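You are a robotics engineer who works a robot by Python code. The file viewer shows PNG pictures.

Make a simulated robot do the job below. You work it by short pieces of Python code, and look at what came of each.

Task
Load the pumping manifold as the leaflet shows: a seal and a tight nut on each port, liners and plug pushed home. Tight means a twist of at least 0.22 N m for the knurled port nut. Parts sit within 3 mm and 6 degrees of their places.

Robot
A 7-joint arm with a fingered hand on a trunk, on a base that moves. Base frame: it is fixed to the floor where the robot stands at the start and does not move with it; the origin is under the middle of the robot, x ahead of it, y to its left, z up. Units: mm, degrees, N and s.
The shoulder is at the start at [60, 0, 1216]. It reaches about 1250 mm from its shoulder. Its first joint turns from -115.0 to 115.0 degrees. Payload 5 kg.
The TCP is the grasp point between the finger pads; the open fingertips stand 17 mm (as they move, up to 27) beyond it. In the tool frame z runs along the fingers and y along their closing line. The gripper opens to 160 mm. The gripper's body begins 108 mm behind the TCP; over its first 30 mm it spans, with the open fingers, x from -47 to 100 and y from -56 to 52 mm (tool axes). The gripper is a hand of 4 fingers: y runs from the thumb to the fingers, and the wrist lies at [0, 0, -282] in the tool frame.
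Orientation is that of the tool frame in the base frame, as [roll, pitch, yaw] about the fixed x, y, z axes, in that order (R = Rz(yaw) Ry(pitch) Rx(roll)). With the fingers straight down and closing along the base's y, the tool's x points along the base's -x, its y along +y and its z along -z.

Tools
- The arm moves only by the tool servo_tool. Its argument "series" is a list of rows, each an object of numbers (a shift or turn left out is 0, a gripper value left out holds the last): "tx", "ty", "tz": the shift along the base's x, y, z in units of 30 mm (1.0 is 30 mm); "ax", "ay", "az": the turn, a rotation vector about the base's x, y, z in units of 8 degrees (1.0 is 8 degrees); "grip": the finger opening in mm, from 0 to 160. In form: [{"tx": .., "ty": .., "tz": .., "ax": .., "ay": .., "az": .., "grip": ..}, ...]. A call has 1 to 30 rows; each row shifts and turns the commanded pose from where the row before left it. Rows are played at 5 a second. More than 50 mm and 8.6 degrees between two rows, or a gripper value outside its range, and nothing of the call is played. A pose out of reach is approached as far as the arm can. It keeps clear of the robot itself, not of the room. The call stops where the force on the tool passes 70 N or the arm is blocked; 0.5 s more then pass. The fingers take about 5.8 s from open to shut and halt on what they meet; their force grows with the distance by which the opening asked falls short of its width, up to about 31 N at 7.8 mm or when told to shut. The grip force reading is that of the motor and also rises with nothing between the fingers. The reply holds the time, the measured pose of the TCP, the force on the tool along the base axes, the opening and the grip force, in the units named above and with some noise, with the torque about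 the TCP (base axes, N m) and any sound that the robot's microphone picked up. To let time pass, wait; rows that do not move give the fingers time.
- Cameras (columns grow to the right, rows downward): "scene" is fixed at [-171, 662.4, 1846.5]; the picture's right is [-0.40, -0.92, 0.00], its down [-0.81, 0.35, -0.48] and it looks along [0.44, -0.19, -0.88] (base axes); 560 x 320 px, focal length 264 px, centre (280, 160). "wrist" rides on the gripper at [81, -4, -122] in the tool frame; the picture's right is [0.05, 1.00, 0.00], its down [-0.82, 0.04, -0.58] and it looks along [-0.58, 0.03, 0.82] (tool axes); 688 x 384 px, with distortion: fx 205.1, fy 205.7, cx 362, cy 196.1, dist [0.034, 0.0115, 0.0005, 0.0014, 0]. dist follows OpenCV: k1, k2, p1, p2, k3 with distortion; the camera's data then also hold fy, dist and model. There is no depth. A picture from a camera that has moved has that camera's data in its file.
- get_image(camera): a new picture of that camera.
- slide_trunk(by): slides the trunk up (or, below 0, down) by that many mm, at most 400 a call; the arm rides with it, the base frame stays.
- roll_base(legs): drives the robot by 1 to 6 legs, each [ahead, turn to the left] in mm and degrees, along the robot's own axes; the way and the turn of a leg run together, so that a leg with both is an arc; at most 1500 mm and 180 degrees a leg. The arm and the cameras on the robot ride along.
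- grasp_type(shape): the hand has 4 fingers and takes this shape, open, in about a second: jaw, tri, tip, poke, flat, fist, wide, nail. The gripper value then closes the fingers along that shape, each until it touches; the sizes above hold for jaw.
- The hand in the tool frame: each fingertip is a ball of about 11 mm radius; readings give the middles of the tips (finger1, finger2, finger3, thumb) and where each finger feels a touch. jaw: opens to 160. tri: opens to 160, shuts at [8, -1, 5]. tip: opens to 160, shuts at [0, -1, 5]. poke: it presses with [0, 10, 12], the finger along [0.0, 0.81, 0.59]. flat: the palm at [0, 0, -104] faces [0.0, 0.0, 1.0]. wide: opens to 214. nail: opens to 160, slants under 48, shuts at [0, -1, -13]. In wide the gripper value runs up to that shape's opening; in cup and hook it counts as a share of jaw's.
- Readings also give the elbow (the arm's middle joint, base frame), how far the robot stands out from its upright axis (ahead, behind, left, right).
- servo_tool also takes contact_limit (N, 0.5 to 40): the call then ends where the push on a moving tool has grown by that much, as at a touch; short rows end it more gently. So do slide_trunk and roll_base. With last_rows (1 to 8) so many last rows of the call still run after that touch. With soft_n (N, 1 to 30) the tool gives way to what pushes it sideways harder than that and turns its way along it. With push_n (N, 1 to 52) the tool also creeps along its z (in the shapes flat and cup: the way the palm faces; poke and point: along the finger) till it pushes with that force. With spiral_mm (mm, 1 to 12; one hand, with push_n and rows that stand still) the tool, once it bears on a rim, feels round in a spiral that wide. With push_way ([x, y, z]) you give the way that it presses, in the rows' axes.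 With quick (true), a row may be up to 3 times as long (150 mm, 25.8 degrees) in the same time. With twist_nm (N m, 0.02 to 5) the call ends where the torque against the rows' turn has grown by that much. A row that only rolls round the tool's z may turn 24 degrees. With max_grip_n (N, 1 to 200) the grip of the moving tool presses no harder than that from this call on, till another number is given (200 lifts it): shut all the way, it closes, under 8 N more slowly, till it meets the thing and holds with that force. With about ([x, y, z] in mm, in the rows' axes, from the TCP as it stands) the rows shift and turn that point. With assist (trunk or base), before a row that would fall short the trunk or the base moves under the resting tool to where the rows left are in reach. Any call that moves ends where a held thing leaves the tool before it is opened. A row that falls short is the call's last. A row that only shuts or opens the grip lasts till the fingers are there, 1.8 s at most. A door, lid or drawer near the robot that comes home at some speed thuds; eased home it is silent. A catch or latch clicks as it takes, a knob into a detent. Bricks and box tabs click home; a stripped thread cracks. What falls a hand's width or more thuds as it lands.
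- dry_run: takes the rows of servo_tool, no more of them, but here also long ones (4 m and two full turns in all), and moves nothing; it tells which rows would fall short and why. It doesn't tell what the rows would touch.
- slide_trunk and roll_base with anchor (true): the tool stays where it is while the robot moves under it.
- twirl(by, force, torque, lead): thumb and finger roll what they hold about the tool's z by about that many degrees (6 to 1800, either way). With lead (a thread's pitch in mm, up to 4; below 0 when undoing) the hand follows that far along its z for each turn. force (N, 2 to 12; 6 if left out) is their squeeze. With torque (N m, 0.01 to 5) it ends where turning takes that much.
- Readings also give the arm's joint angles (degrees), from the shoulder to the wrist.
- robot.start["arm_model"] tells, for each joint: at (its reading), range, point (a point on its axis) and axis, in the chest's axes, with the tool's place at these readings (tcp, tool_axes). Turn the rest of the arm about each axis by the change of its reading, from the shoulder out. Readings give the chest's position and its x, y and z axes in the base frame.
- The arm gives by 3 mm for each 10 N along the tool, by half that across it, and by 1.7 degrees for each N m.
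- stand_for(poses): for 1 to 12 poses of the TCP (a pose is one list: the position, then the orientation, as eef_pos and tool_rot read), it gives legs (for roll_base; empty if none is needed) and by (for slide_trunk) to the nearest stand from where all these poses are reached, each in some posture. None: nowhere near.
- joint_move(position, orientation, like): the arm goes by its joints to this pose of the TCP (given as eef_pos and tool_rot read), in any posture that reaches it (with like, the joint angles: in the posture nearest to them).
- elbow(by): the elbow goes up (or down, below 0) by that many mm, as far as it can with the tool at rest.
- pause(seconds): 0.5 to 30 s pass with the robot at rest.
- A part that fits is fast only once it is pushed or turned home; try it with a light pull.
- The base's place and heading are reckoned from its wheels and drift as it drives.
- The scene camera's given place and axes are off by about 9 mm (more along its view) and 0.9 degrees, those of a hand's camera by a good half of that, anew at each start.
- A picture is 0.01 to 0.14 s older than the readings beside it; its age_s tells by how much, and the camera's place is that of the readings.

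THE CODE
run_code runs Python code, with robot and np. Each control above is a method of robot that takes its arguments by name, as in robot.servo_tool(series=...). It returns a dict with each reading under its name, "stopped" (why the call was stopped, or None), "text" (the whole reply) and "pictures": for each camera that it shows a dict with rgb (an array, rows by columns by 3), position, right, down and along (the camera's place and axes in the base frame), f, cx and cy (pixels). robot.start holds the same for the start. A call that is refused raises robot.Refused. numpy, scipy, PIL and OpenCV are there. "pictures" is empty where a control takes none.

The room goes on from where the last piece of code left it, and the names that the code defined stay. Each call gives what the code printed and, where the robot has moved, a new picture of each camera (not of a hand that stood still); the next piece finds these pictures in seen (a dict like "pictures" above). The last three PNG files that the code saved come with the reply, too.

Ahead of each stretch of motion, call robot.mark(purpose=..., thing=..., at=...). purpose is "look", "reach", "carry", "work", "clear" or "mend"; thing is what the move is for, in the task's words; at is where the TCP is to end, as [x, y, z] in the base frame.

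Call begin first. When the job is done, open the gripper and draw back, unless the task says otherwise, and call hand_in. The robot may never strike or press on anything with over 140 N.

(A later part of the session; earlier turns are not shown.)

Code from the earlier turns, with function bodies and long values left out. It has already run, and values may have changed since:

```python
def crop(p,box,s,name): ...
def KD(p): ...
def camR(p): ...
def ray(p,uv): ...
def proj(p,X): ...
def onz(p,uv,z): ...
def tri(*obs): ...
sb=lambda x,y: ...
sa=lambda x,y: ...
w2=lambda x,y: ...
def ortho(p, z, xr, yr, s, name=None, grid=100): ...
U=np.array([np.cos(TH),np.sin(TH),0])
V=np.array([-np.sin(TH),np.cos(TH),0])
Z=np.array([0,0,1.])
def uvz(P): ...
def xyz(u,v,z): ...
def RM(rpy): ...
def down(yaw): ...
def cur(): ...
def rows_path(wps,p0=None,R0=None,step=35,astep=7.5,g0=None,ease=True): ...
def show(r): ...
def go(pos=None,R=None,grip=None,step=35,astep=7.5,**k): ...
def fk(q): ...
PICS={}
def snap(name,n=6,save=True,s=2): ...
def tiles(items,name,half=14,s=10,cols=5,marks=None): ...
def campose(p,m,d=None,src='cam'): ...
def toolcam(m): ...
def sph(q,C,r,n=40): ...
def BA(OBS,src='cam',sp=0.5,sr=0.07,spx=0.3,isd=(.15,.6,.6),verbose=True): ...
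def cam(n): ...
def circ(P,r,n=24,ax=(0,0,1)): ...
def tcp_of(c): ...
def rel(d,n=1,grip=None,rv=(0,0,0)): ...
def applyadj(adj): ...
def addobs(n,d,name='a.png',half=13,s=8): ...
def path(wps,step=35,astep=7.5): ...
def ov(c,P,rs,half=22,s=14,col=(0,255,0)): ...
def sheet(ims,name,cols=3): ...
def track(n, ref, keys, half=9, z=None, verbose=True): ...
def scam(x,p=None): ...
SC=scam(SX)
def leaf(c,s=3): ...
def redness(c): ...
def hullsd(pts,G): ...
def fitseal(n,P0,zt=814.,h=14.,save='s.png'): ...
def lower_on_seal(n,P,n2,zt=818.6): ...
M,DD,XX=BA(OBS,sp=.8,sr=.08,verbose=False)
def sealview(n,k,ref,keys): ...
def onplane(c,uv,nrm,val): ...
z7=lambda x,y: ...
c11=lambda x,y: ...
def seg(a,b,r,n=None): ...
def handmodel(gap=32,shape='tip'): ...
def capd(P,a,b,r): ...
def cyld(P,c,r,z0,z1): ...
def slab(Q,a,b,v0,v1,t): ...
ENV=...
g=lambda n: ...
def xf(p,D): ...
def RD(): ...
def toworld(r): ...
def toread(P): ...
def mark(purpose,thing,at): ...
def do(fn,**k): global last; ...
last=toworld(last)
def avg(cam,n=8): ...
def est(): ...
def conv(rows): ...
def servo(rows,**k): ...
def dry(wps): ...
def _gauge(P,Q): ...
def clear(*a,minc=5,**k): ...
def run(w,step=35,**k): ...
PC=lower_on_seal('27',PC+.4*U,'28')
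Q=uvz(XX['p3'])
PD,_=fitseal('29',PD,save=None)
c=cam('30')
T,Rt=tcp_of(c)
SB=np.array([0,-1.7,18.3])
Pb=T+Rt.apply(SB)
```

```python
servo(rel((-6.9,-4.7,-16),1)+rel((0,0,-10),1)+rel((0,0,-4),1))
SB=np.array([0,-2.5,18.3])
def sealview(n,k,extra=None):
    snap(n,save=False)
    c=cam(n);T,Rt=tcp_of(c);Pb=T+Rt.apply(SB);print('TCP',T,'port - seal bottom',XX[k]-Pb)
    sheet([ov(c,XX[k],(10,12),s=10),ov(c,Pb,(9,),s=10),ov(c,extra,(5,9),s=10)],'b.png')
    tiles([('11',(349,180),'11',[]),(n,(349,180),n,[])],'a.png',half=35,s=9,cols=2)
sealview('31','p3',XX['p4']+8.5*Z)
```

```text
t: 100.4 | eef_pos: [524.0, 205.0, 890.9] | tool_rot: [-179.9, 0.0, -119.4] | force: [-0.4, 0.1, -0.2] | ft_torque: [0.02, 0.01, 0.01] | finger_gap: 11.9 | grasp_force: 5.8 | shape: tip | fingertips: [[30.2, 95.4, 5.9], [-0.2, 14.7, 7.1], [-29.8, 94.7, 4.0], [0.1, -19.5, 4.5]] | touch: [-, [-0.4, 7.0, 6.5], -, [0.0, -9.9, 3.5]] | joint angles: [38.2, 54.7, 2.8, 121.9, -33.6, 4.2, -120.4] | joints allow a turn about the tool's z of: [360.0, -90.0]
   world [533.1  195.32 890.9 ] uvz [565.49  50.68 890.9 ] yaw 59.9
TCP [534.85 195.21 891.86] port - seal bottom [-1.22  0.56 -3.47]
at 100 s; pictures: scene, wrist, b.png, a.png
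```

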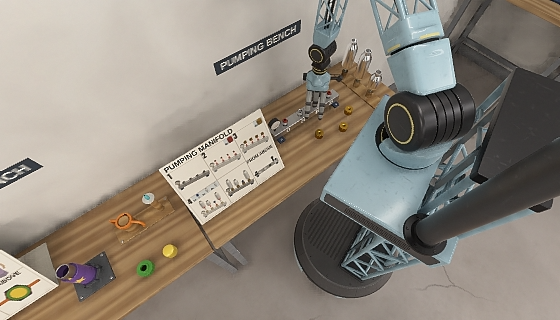

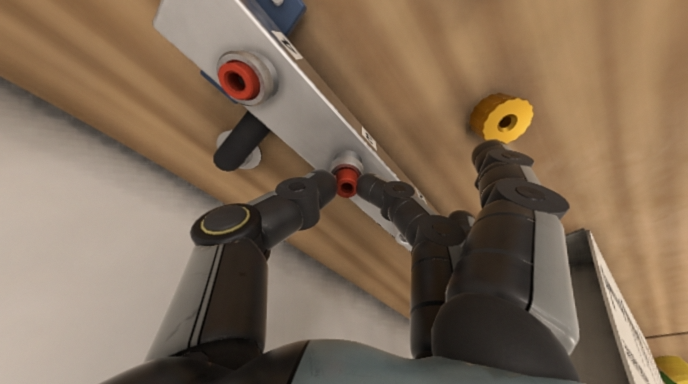

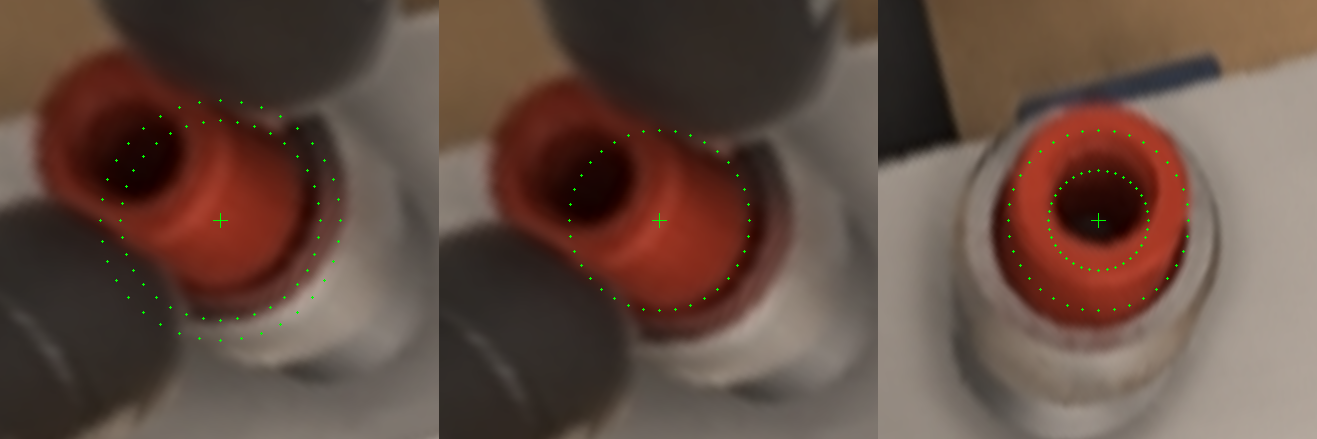

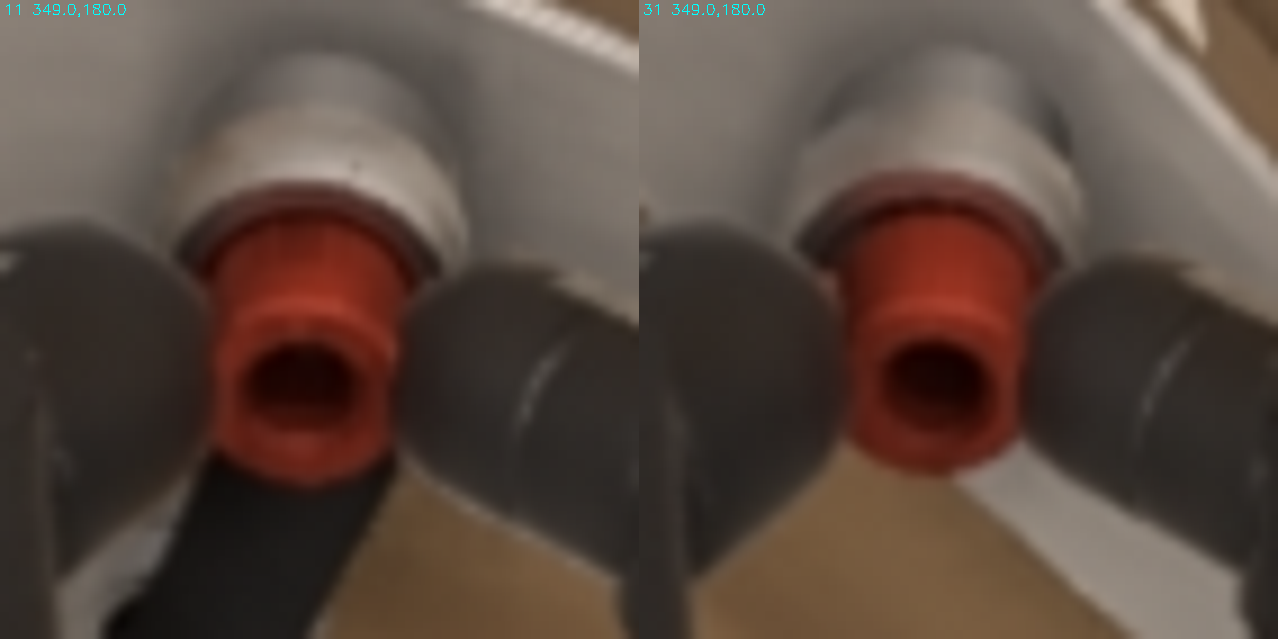

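```python
servo(rel((0.2,-.1,-1),1)+rel((0,0,-4),6),contact_limit=3)
sealview('32','p3',XX['p4']+8.5*Z)
```

```text
t: 102.1 | eef_pos: [524.0, 206.1, 890.6] | tool_rot: [-179.9, 0.0, -119.4] | force: [0.7, -0.8, 1.3] | ft_torque: [0.01, 0.0, -0.01] | finger_gap: 12.4 | grasp_force: 6.4 | shape: tip | fingertips: [[30.2, 95.4, 5.9], [-0.2, 14.8, 6.3], [-29.8, 94.7, 4.0], [0.1, -19.5, 4.5]] | touch: [-, [-0.3, 7.3, 6.7], -, [0.0, -9.5, 3.6]] | joint angles: [38.0, 54.8, 2.6, 121.8, -33.6, 4.0, -120.2] | joints allow a turn about the tool's z of: [360.0, -90.0] | stopped in row 6: the force on the tool changed by as much as was asked; the commanded pose now lies on the row's line, as far along as the tool got
STOPPED: stopped in row 6: the force on the tool changed by as much as was asked; the commanded pose now lies on the row's line, as far along as the tool got
   world [533.12 196.42 890.6 ] uvz [565.79  51.74 890.6 ] yaw 59.9
TCP [533.15 194.83 890.44] port - seal bottom [ 0.46  0.96 -2.05]
at 102 s; pictures: scene, wrist, b.png, a.png
```

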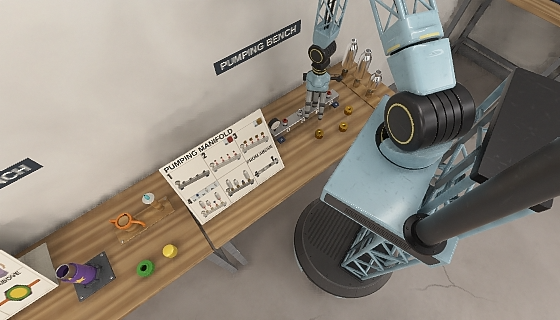

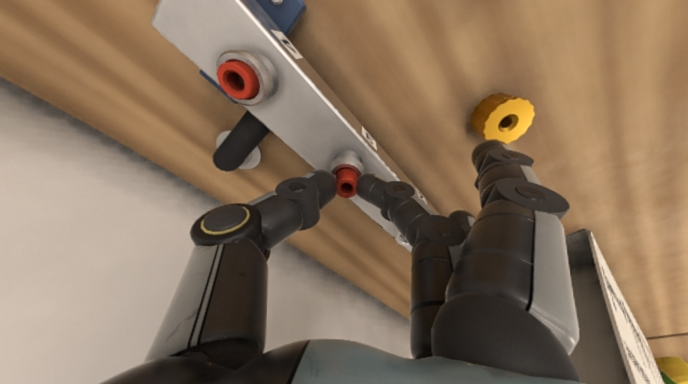

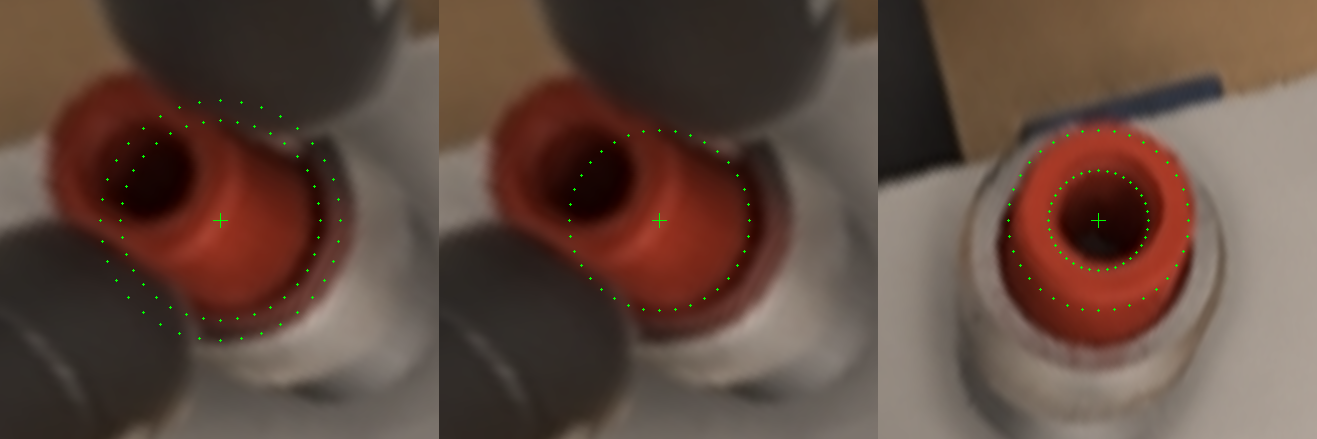

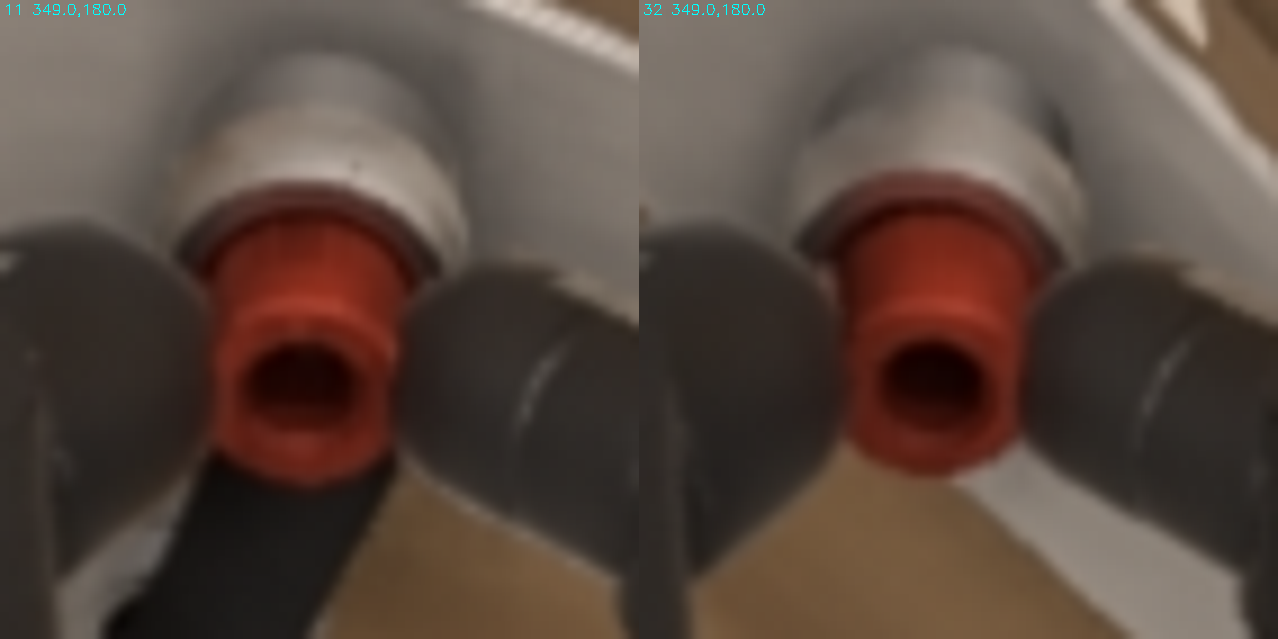

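```python
servo(rel((0.45,-.6,0),1)+rel((0,0,-3),5),contact_limit=3)
sealview('33','p3',XX['p4']+8.5*Z)
```

```text
t: 104.0 | eef_pos: [523.2, 204.9, 889.1] | tool_rot: [180.0, 0.0, -119.4] | force: [-0.3, -0.5, 0.9] | ft_torque: [0.01, 0.01, -0.03] | finger_gap: 12.7 | grasp_force: 6.1 | shape: tip | fingertips: [[30.2, 95.4, 5.9], [-0.2, 14.8, 6.3], [-29.8, 94.7, 4.0], [0.1, -19.5, 4.5]] | touch: [-, [0.3, 6.3, 7.9], -, [0.3, -9.9, 3.7]] | joint angles: [38.1, 54.9, 2.6, 121.8, -33.7, 4.0, -120.3] | joints allow a turn about the tool's z of: [360.0, -90.0] | stopped in row 6: the force on the tool changed by as much as was asked; the commanded pose now lies on the row's line, as far along as the tool got
STOPPED: stopped in row 6: the force on the tool changed by as much as was asked; the commanded pose now lies on the row's line, as far along as the tool got
   world [532.3  195.23 889.1 ] uvz [564.69  50.8  889.1 ] yaw 59.9
TCP [533.52 194.74 889.63] port - seal bottom [ 0.1   1.04 -1.24]
at 104 s; pictures: scene, wrist, b.png, a.png
```

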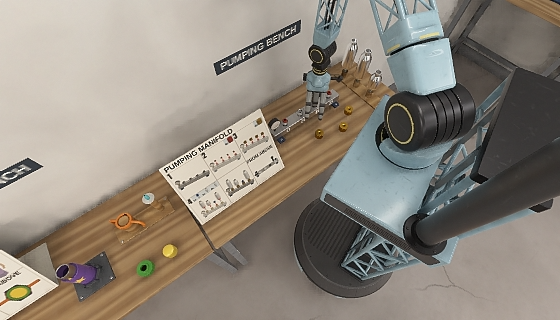

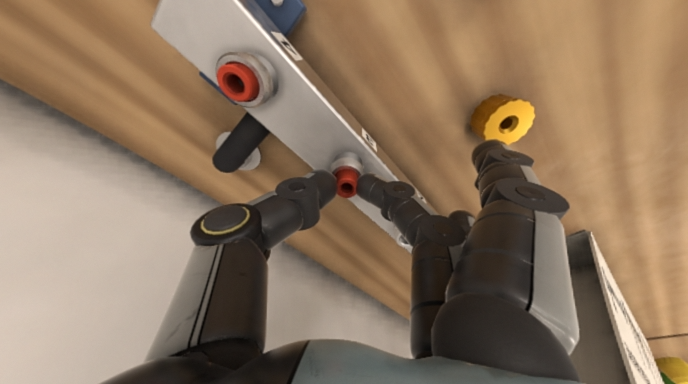

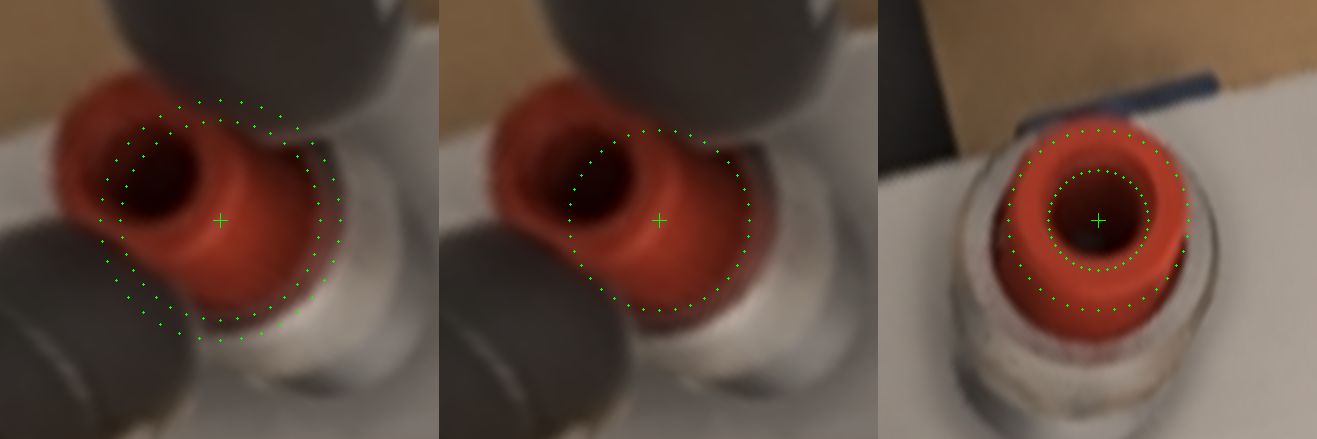

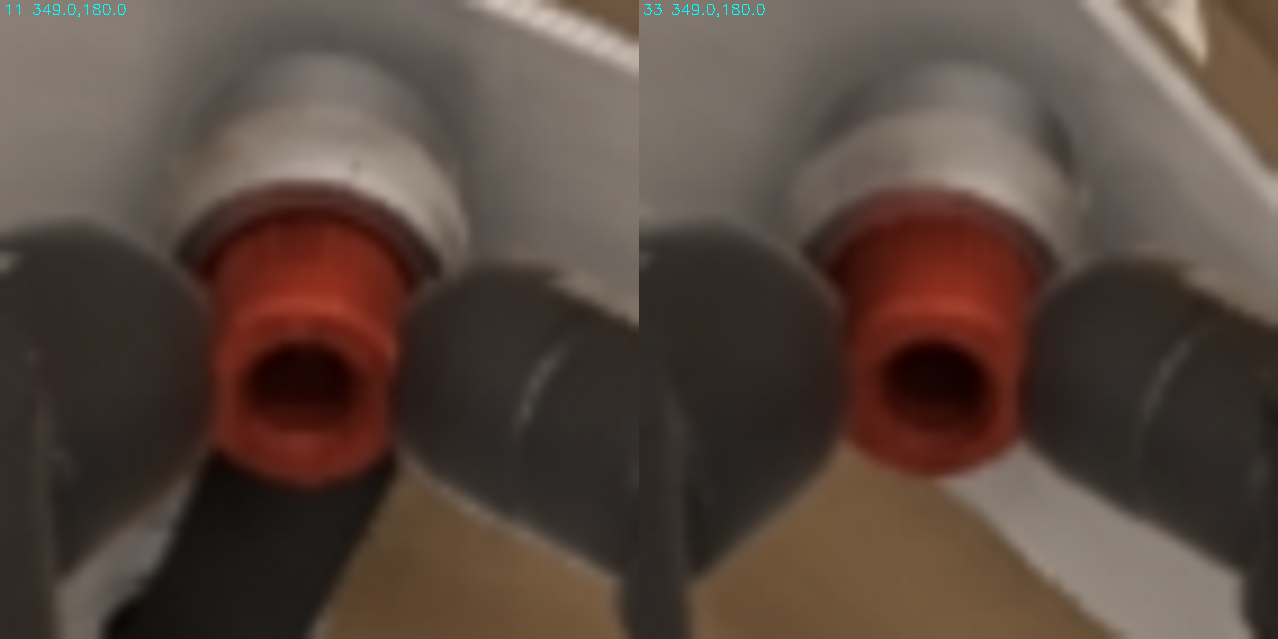

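```python
mark('clear','seal in port 3',last['eef_pos'])
servo(rel((0,0,0),1,grip=32))
snap('34',save=False)
tiles([('14',(349,180),'14',[]),('34',(349,180),'34',[])],'a.png',half=35,s=9,cols=2)
c=cam('27');print([uvz(onz(c,w2(*uv),808)) for uv in[(1155,400),(1376,465),(1265,175),(1240,320)]])
print(uvz(tri((cam('16'),w2(1156,500)),(SC,(148.5,198.5)))[0]))
wD=[(est()[0]+25*Z,None,None,13),(xyz(610,70,930),down(38),None),(xyz(660,140,930),down(20),None),(xyz(680,290,878),down(15),None),(xyz(678,690,866),down(12),None),(PD+26*Z,down(10),None,20)]
clear(wD+[(PD+4*Z,None,None)],skip=('p3',))
```

```text
t: 105.7 | eef_pos: [523.3, 204.8, 888.7] | tool_rot: [-179.9, 0.0, -119.4] | force: [0.1, 0.5, -1.1] | mean force: [-0.15, 0.04, 0.4] | ft_torque: [-0.01, 0.0, 0.03] | finger_gap: 33.2 | grasp_force: 0.0 | shape: tip | fingertips: [[30.2, 122.8, -14.2], [0.6, 26.4, 5.8], [-30.4, 123.9, -13.9], [-0.4, -28.7, 3.5]] | joint angles: [38.1, 54.9, 2.6, 121.8, -33.7, 3.9, -120.3] | joints allow a turn about the tool's z of: [360.0, -90.0]
   world [532.4  195.12 888.7 ] uvz [564.76  50.68 888.7 ] yaw 59.9
[array([619.22, 875.3 , 808.  ]), array([621.11, 996.94, 808.  ]), array([540.71, 826.45, 808.  ]), array([579.88, 870.12, 808.  ])]
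[564.36 865.15 952.  ]
clearance {'wall': (20.3, 'wrist', 3, 1.0), 'leaf': (20.9, 'cam', 4, 0.16), 'prop2': (18.9, 'cam', 5, 0.44), 'peg': (17.4, 'f1', 5, 1.0)}
at 106 s; pictures: scene, wrist, a.png
```

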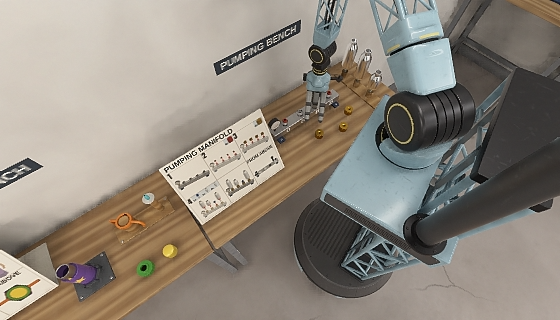

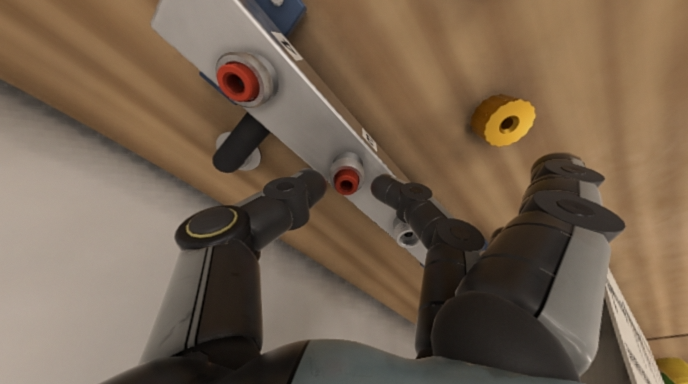

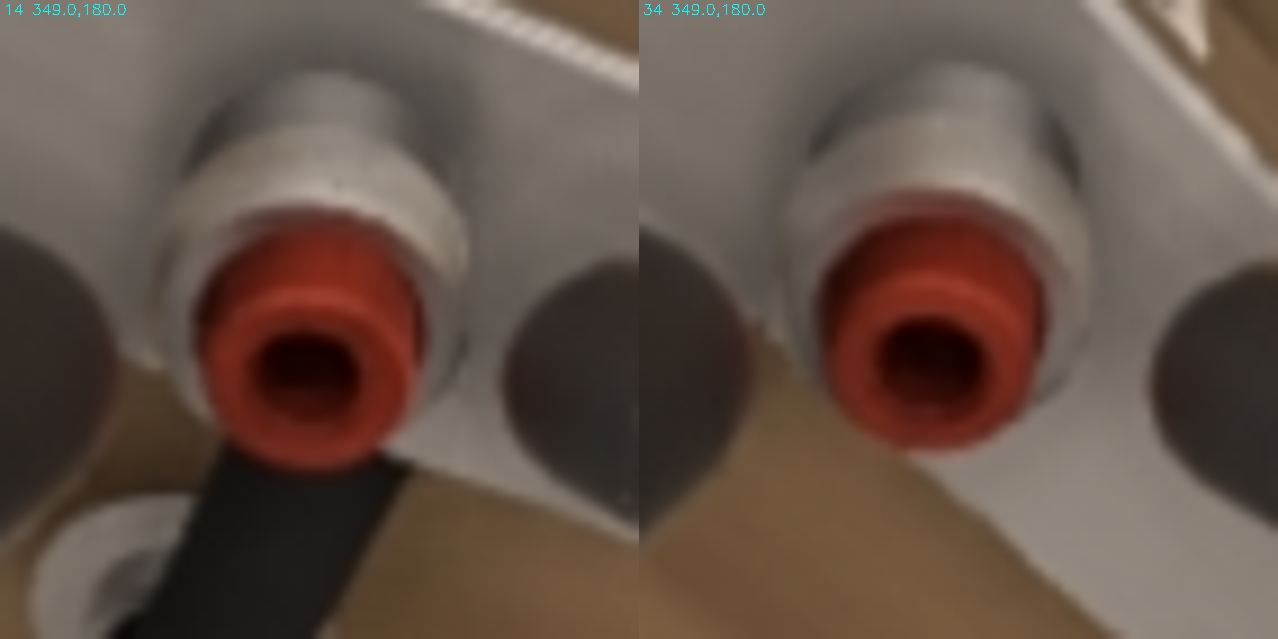

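```python
mark('reach','seal behind the leaflet',PD+4*Z)
run(wD,skip=('p3',))
snap('35');PD,T=fitseal('35',PD)
```

```text
clearance {'wall': (20.3, 'wrist', 3, 1.0), 'leaf': (20.9, 'cam', 4, 0.16), 'prop2': (18.9, 'cam', 5, 0.44), 'peg': (17.4, 'f1', 5, 1.0)}
every row is in reach
t: 111.8 | eef_pos: [430.0, 887.0, 839.9] | tool_rot: [-179.9, -0.2, -169.0] | force: [-0.1, 0.3, -1.4] | ft_torque: [-0.01, -0.01, -0.01] | finger_gap: 33.2 | grasp_force: 0.1 | shape: tip | fingertips: [[30.5, 124.8, -14.6], [0.6, 26.4, 5.8], [-29.9, 122.2, -12.8], [-0.4, -28.7, 3.5]] | joint angles: [-27.0, 72.6, -3.5, 74.4, 6.2, 33.4, -47.1] | joints allow a turn about the tool's z of: [250.0, -160.0]
   world [447.92 878.47 839.9 ] uvz [660.02 732.61 839.9 ] yaw 10.3
seal [449.72 877.43 814.  ] [661.49 731.13 814.  ] dil -0.26 TCP [449.13 876.73 839.91] d [  0.59   0.69 -25.91]
at 112 s; pictures: scene, wrist, w_35.png, s.png
```

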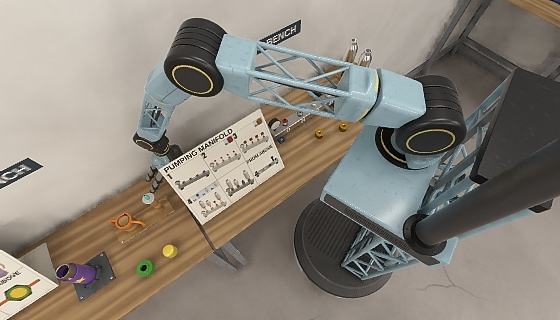

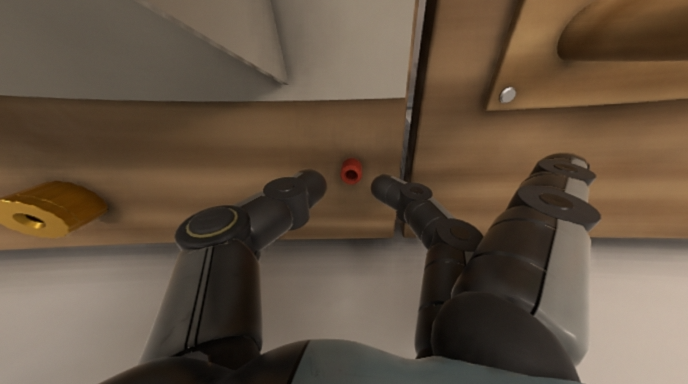

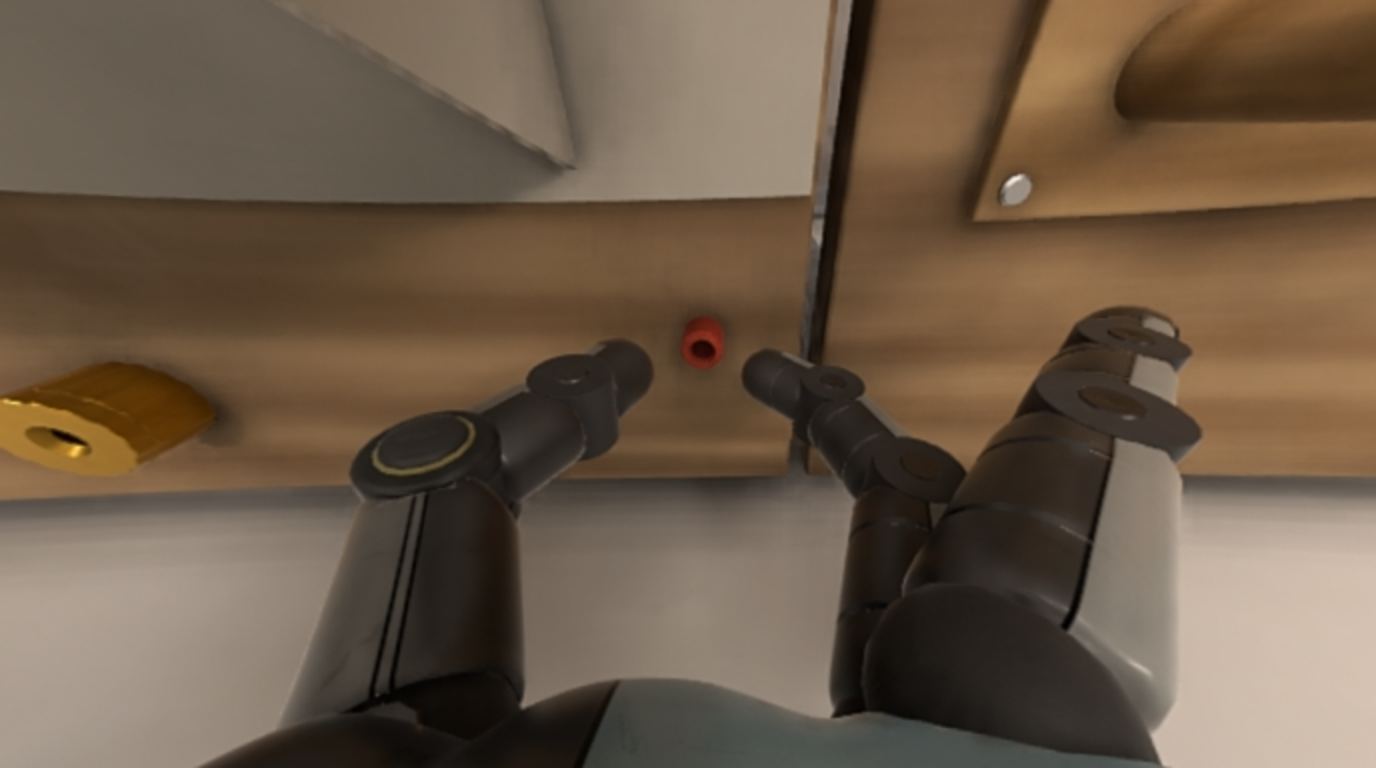

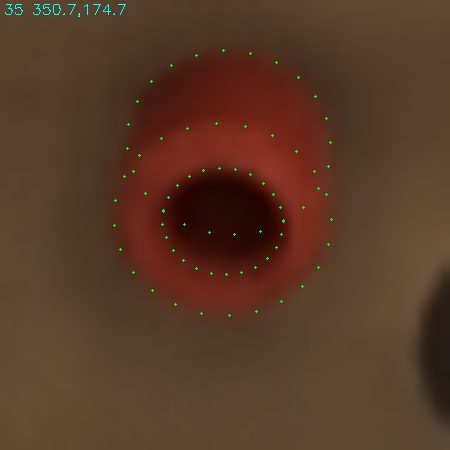

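```python
PD=lower_on_seal('35',PD,'36')
T,Rt=tcp_of(cam('36'));e=Rt.inv().apply(PD-T)
assert abs(e[0])<1.2 and abs(e[1])<2.5
servo(rel((0,0,0),2)+rel((0,0,0),2,grip=0),push_n=2,max_grip_n=6)
assert 11<last['finger_gap']<18
mark('carry','seal to port 2',XX['p2']+19*Z)
T,_=est();Q=uvz(XX['p2'])
run([(T+16*Z+2*U,None,None,8),(T+42*Z+12*U-10*V,None,None,15),(xyz(678,660,870),down(12),None),(xyz(680,300,885),down(15),None),(xyz(660,200,950),down(22),None),(xyz(600,155,950),down(48),None),(xyz(Q[0]+1,Q[1]+3,922),down(60),None)],gap=14)
snap('37')
c=cam('37');T,Rt=tcp_of(c);SB=np.array([0,-1.7,18.3]);Pb=T+Rt.apply(SB);print(T,XX['p2']-Pb)
sheet([ov(c,XX['p2'],(10,13),s=10),ov(c,Pb,(9,),s=10),ov(c,T+Rt.apply(SB-[0,0,14]),(5,9),s=10)],'b.png')
```

```text
t: 113.3 | eef_pos: [432.0, 887.6, 819.1] | tool_rot: [180.0, -0.2, -169.0] | force: [0.1, 0.1, 0.5] | ft_torque: [-0.03, 0.0, 0.02] | finger_gap: 33.4 | grasp_force: 0.0 | shape: tip | fingertips: [[30.5, 124.8, -14.6], [0.6, 26.4, 5.8], [-29.9, 122.2, -12.8], [-0.4, -28.7, 3.5]] | joint angles: [-26.9, 74.8, -3.3, 72.6, 6.1, 32.9, -47.1] | joints allow a turn about the tool's z of: [250.0, -160.0]
   world [449.93 879.05 819.1 ] uvz [662.11 732.64 819.1 ] yaw 10.3
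seal [450.25 878.39 814.  ] [662.25 731.93 814.  ] dil -0.08 TCP [449.46 878.64 820.19] d [ 0.78 -0.25 -6.19]
in tool [-0.73 -0.38  6.19]
t: 115.6 | eef_pos: [431.9, 887.9, 818.8] | tool_rot: [180.0, -0.2, -168.9] | force: [-0.8, -0.9, -0.1] | mean force: [0.08, -0.61, 1.51] | ft_torque: [0.01, 0.0, 0.01] | finger_gap: 15.4 | grasp_force: 6.1 | shape: tip | fingertips: [[30.4, 106.8, -0.7], [0.0, 18.3, 6.3], [-30.0, 109.0, -3.0], [0.1, -17.4, 3.6]] | touch: [-, [0.5, 8.3, 5.5], -, [-1.8, -8.7, 5.5]] | joint angles: [-26.9, 74.9, -3.3, 72.5, 6.1, 32.9, -47.0] | joints allow a turn about the tool's z of: [250.0, -160.0]
   world [449.83 879.35 818.8 ] uvz [662.1  732.96 818.8 ] yaw 10.4
clearance {'peg': (17.0, 'f1', 0, 0.0), 'leaf': (17.5, 'cam', 3, 0.86), 'prop2': (21.6, 'cam', 2, 0.55), 'wall': (20.4, 'wrist', 4, 0.0), 'gauge': (9.2, 'f1', 5, 0.29)}
every row is in reach
t: 121.7 | eef_pos: [502.8, 295.4, 922.0] | tool_rot: [-179.9, -0.2, -119.6] | force: [0.0, 0.3, 0.5] | ft_torque: [-0.02, 0.01, -0.01] | finger_gap: 15.4 | grasp_force: 5.9 | shape: tip | fingertips: [[29.4, 107.5, -1.0], [0.0, 18.3, 6.3], [-29.8, 96.9, 3.2], [0.1, -17.4, 3.6]] | touch: [-, [1.3, 9.4, 4.8], -, [-1.4, -7.7, 4.4]] | joint angles: [28.0, 50.6, 3.0, 125.6, -31.9, 4.5, -111.6] | joints allow a turn about the tool's z of: [360.0, -100.0]
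   world [513.07 285.98 922.  ] uvz [569.61 143.44 922.  ] yaw 59.7
[513.14 283.39 921.36] [ -0.68  -0.72 -32.96]
at 122 s; pictures: scene, wrist, a.png, w_37.png, b.png
```

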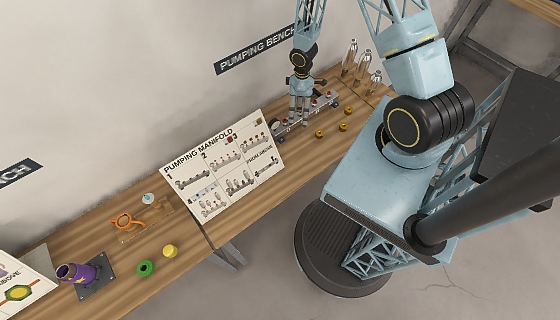

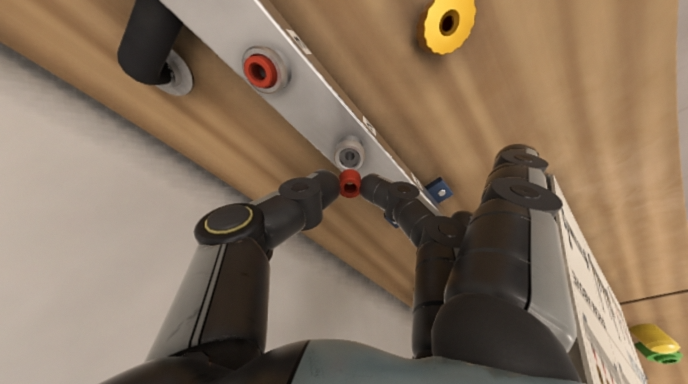

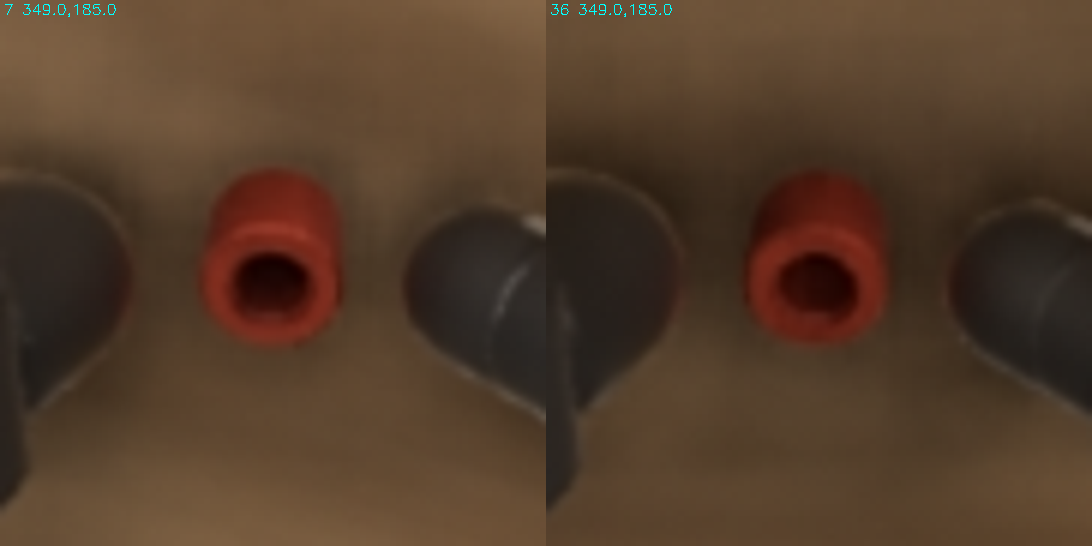

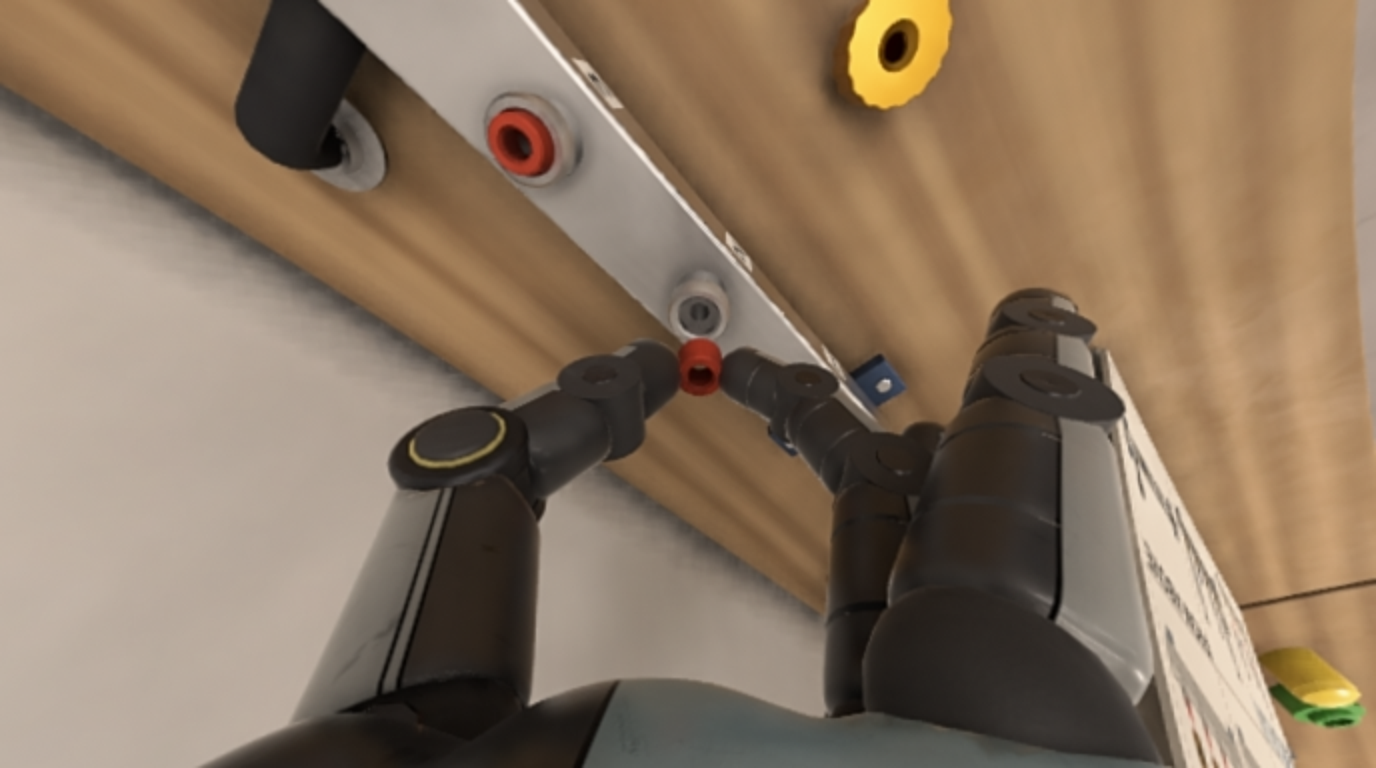

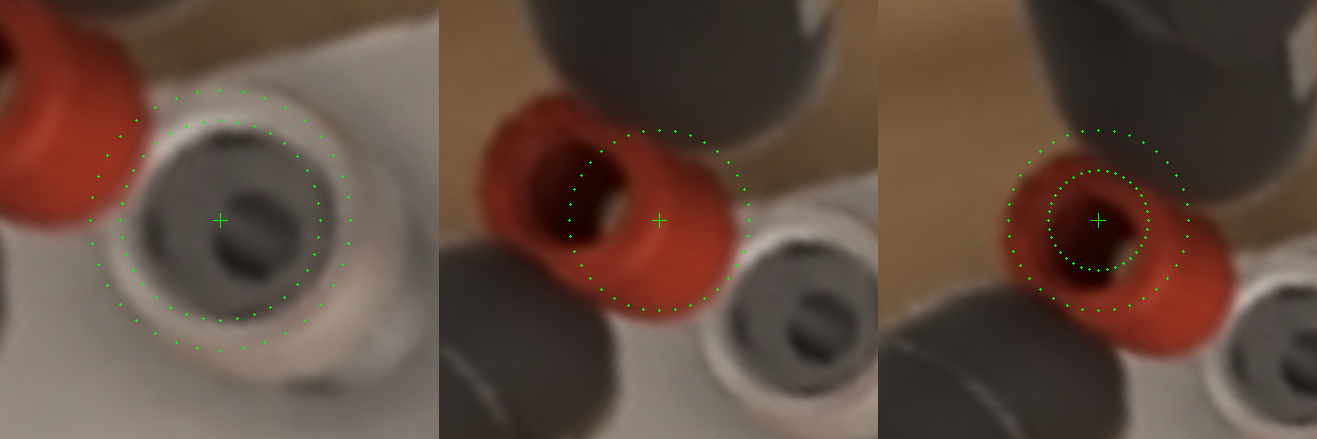

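```python
servo(rel((-.3,-4.0,-16),1)+rel((0,0,-10),1)+rel((0,0,-3.5),1))
SB=np.array([0,-.1,18.3])
sealview('38','p2',XX['p3']+8.5*Z)
```

```text
t: 122.8 | eef_pos: [505.2, 290.5, 891.4] | tool_rot: [180.0, -0.2, -119.6] | force: [0.6, -0.4, 0.2] | ft_torque: [-0.04, -0.05, -0.01] | finger_gap: 14.0 | grasp_force: 6.0 | shape: tip | fingertips: [[29.4, 107.5, -1.0], [-0.3, 17.6, 6.0], [-30.3, 96.1, 3.6], [0.1, -17.4, 3.6]] | touch: [-, [1.2, 9.2, 5.1], -, [-0.8, -8.1, 4.6]] | joint angles: [27.0, 54.3, 1.4, 124.0, -32.4, 2.2, -111.2] | joints allow a turn about the tool's z of: [360.0, -110.0]
   world [515.41 281.05 891.4 ] uvz [570.59 138.08 891.4 ] yaw 59.7
TCP [514.04 280.89 891.22] port - seal bottom [-0.15  0.99 -2.83]
at 123 s; pictures: scene, wrist, b.png, a.png
```

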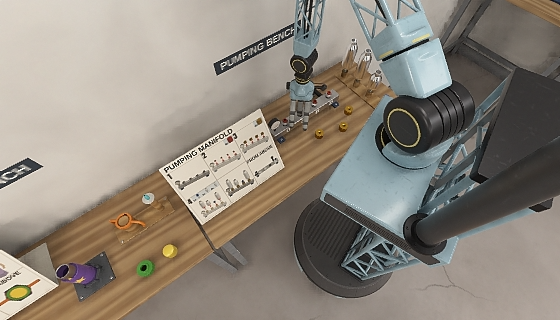

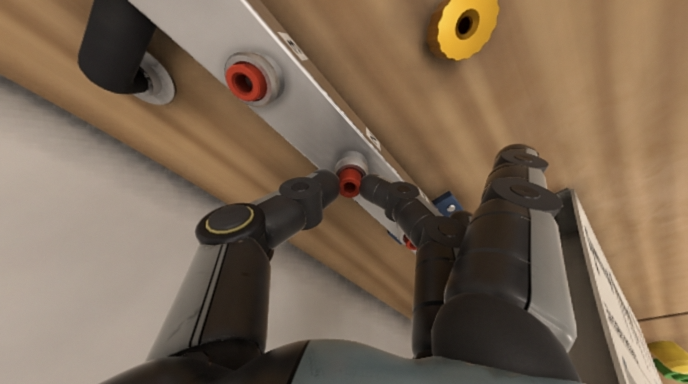

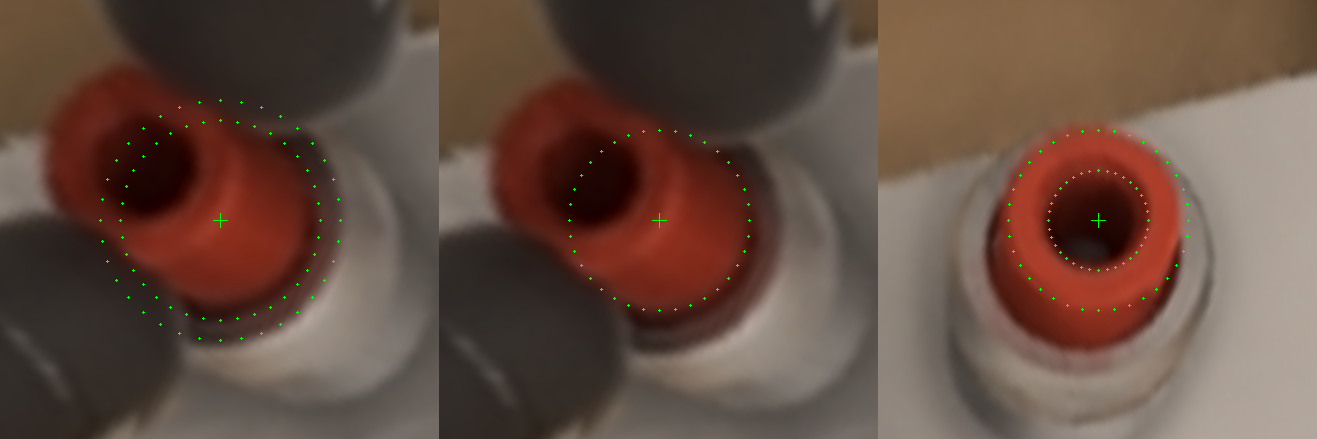

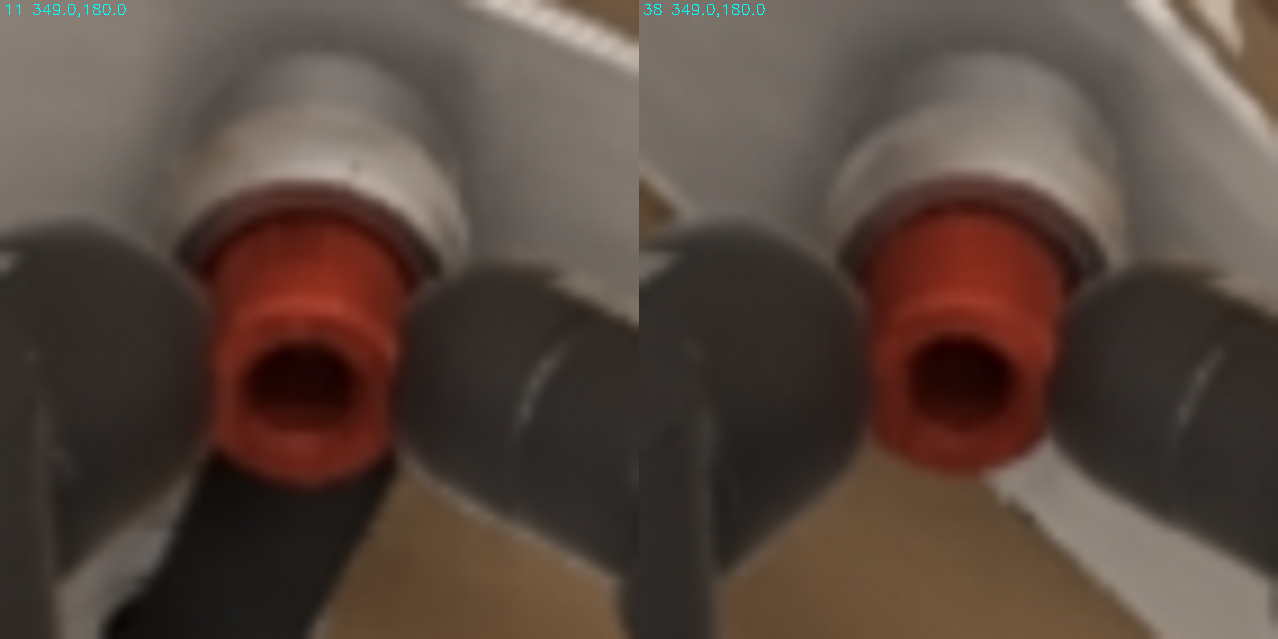

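```python
servo(rel((-0.7,.3,-.6),1)+rel((0,0,-4.2),6),contact_limit=3)
sealview('39','p2',XX['p3']+8.5*Z)
```

```text
t: 124.9 | eef_pos: [502.5, 289.8, 887.9] | tool_rot: [-179.9, -0.2, -119.6] | force: [1.0, -0.3, 1.0] | ft_torque: [-0.01, 0.01, 0.0] | finger_gap: 14.1 | grasp_force: 5.8 | shape: tip | fingertips: [[29.4, 107.5, -1.0], [-0.3, 17.6, 6.0], [-30.3, 94.0, 3.9], [0.1, -17.4, 3.6]] | touch: [-, [1.8, 9.9, 6.7], -, [-0.5, -8.6, 5.2]] | joint angles: [26.7, 54.7, 1.0, 124.0, -32.4, 1.7, -111.0] | joints allow a turn about the tool's z of: [360.0, -110.0] | stopped in row 7: the force on the tool changed by as much as was asked; the commanded pose now lies on the row's line, as far along as the tool got
STOPPED: stopped in row 7: the force on the tool changed by as much as was asked; the commanded pose now lies on the row's line, as far along as the tool got
   world [512.7  280.39 887.9 ] uvz [567.8  138.14 887.9 ] yaw 59.7
TCP [513.06 282.13 889.33] port - seal bottom [ 0.8  -0.27 -0.94]
at 125 s; pictures: scene, wrist, b.png, a.png
```

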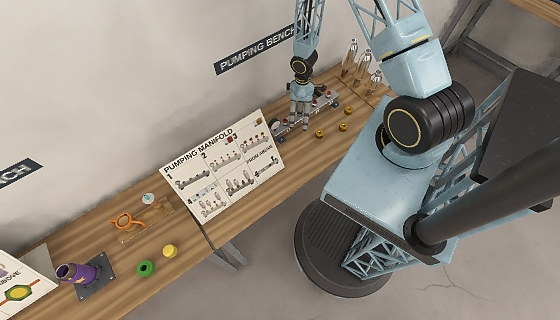

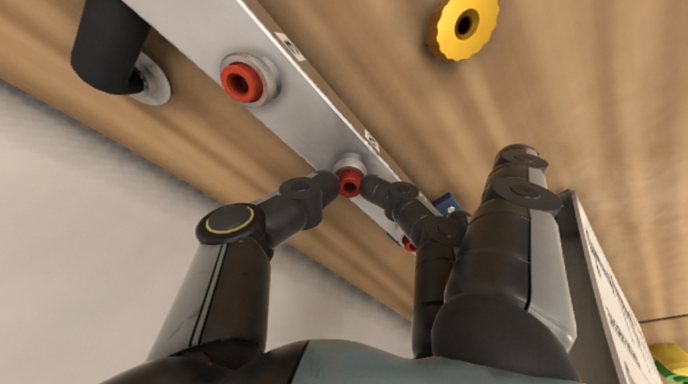

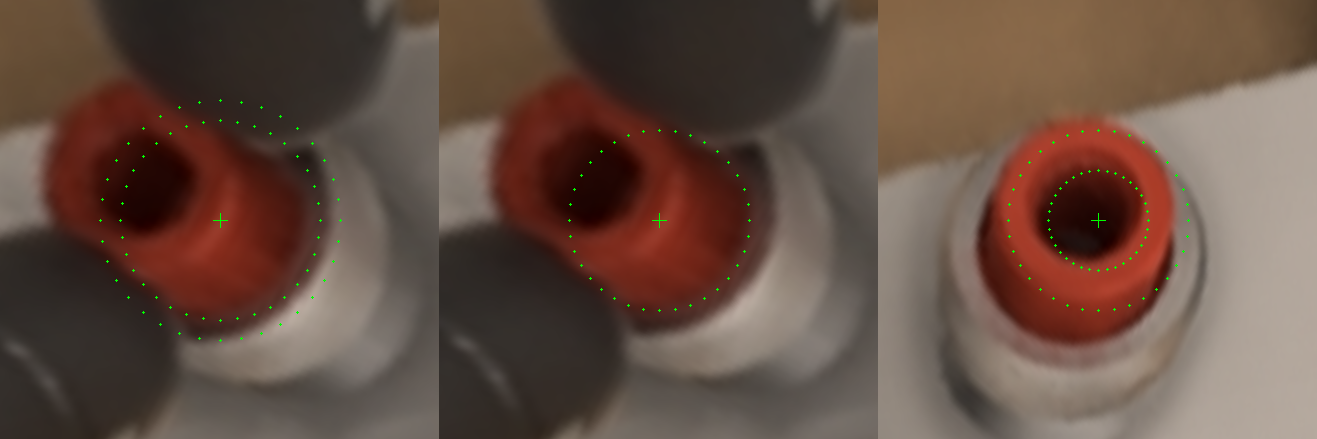

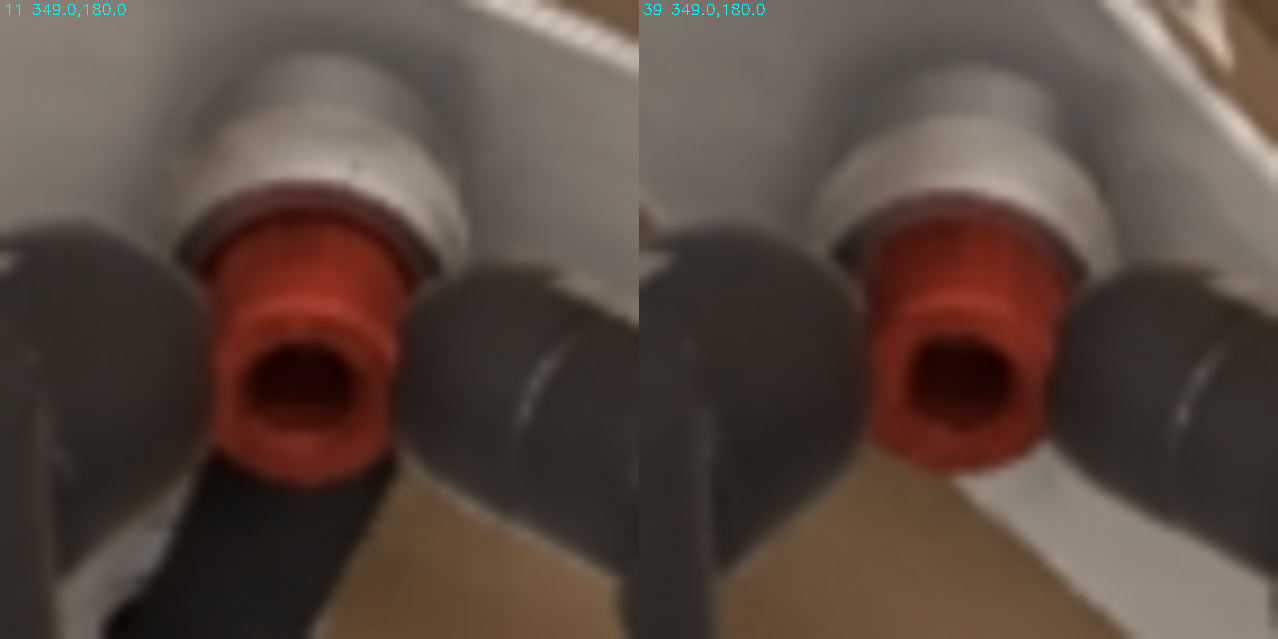

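```python
mark('clear','seal in port 2',last['eef_pos'])
servo(rel((0,0,0),1,grip=32))
snap('40',save=False)
tiles([('14',(349,180),'14',[]),('40',(349,180),'40',[])],'a.png',half=35,s=9,cols=2)
it=[]
for n,k in [('7','n1'),('6','n1'),('27','n4'),('29','n4')]:
    c=cam(n);P=XX[k].copy()
    if k=='n4':P=np.array([541.6,643.3,827])
    it.append((n,proj(c,P-13*Z)[0],n+k,proj(c,np.vstack([circ(P,20),circ(P,7.5),circ(P-27*Z,20)]))))
tiles(it,'b.png',half=70,s=4,cols=2)
crop(PICS['17'],(0,140,80,220),10,'c.png')
```

```text
t: 126.6 | eef_pos: [502.6, 289.8, 887.5] | tool_rot: [180.0, -0.2, -119.6] | force: [-0.1, -0.7, -0.5] | mean force: [0.0, -0.02, 0.28] | ft_torque: [0.0, 0.02, 0.02] | finger_gap: 33.7 | grasp_force: 0.0 | shape: tip | fingertips: [[29.9, 121.1, -11.6], [0.4, 26.4, 5.2], [-30.2, 124.5, -16.0], [-0.2, -29.2, 3.8]] | joint angles: [26.7, 54.7, 1.0, 124.0, -32.4, 1.7, -111.0] | joints allow a turn about the tool's z of: [360.0, -110.0]
   world [512.8  280.38 887.5 ] uvz [567.9  138.11 887.5 ] yaw 59.7
at 127 s; pictures: scene, wrist, a.png, b.png, c.png
```

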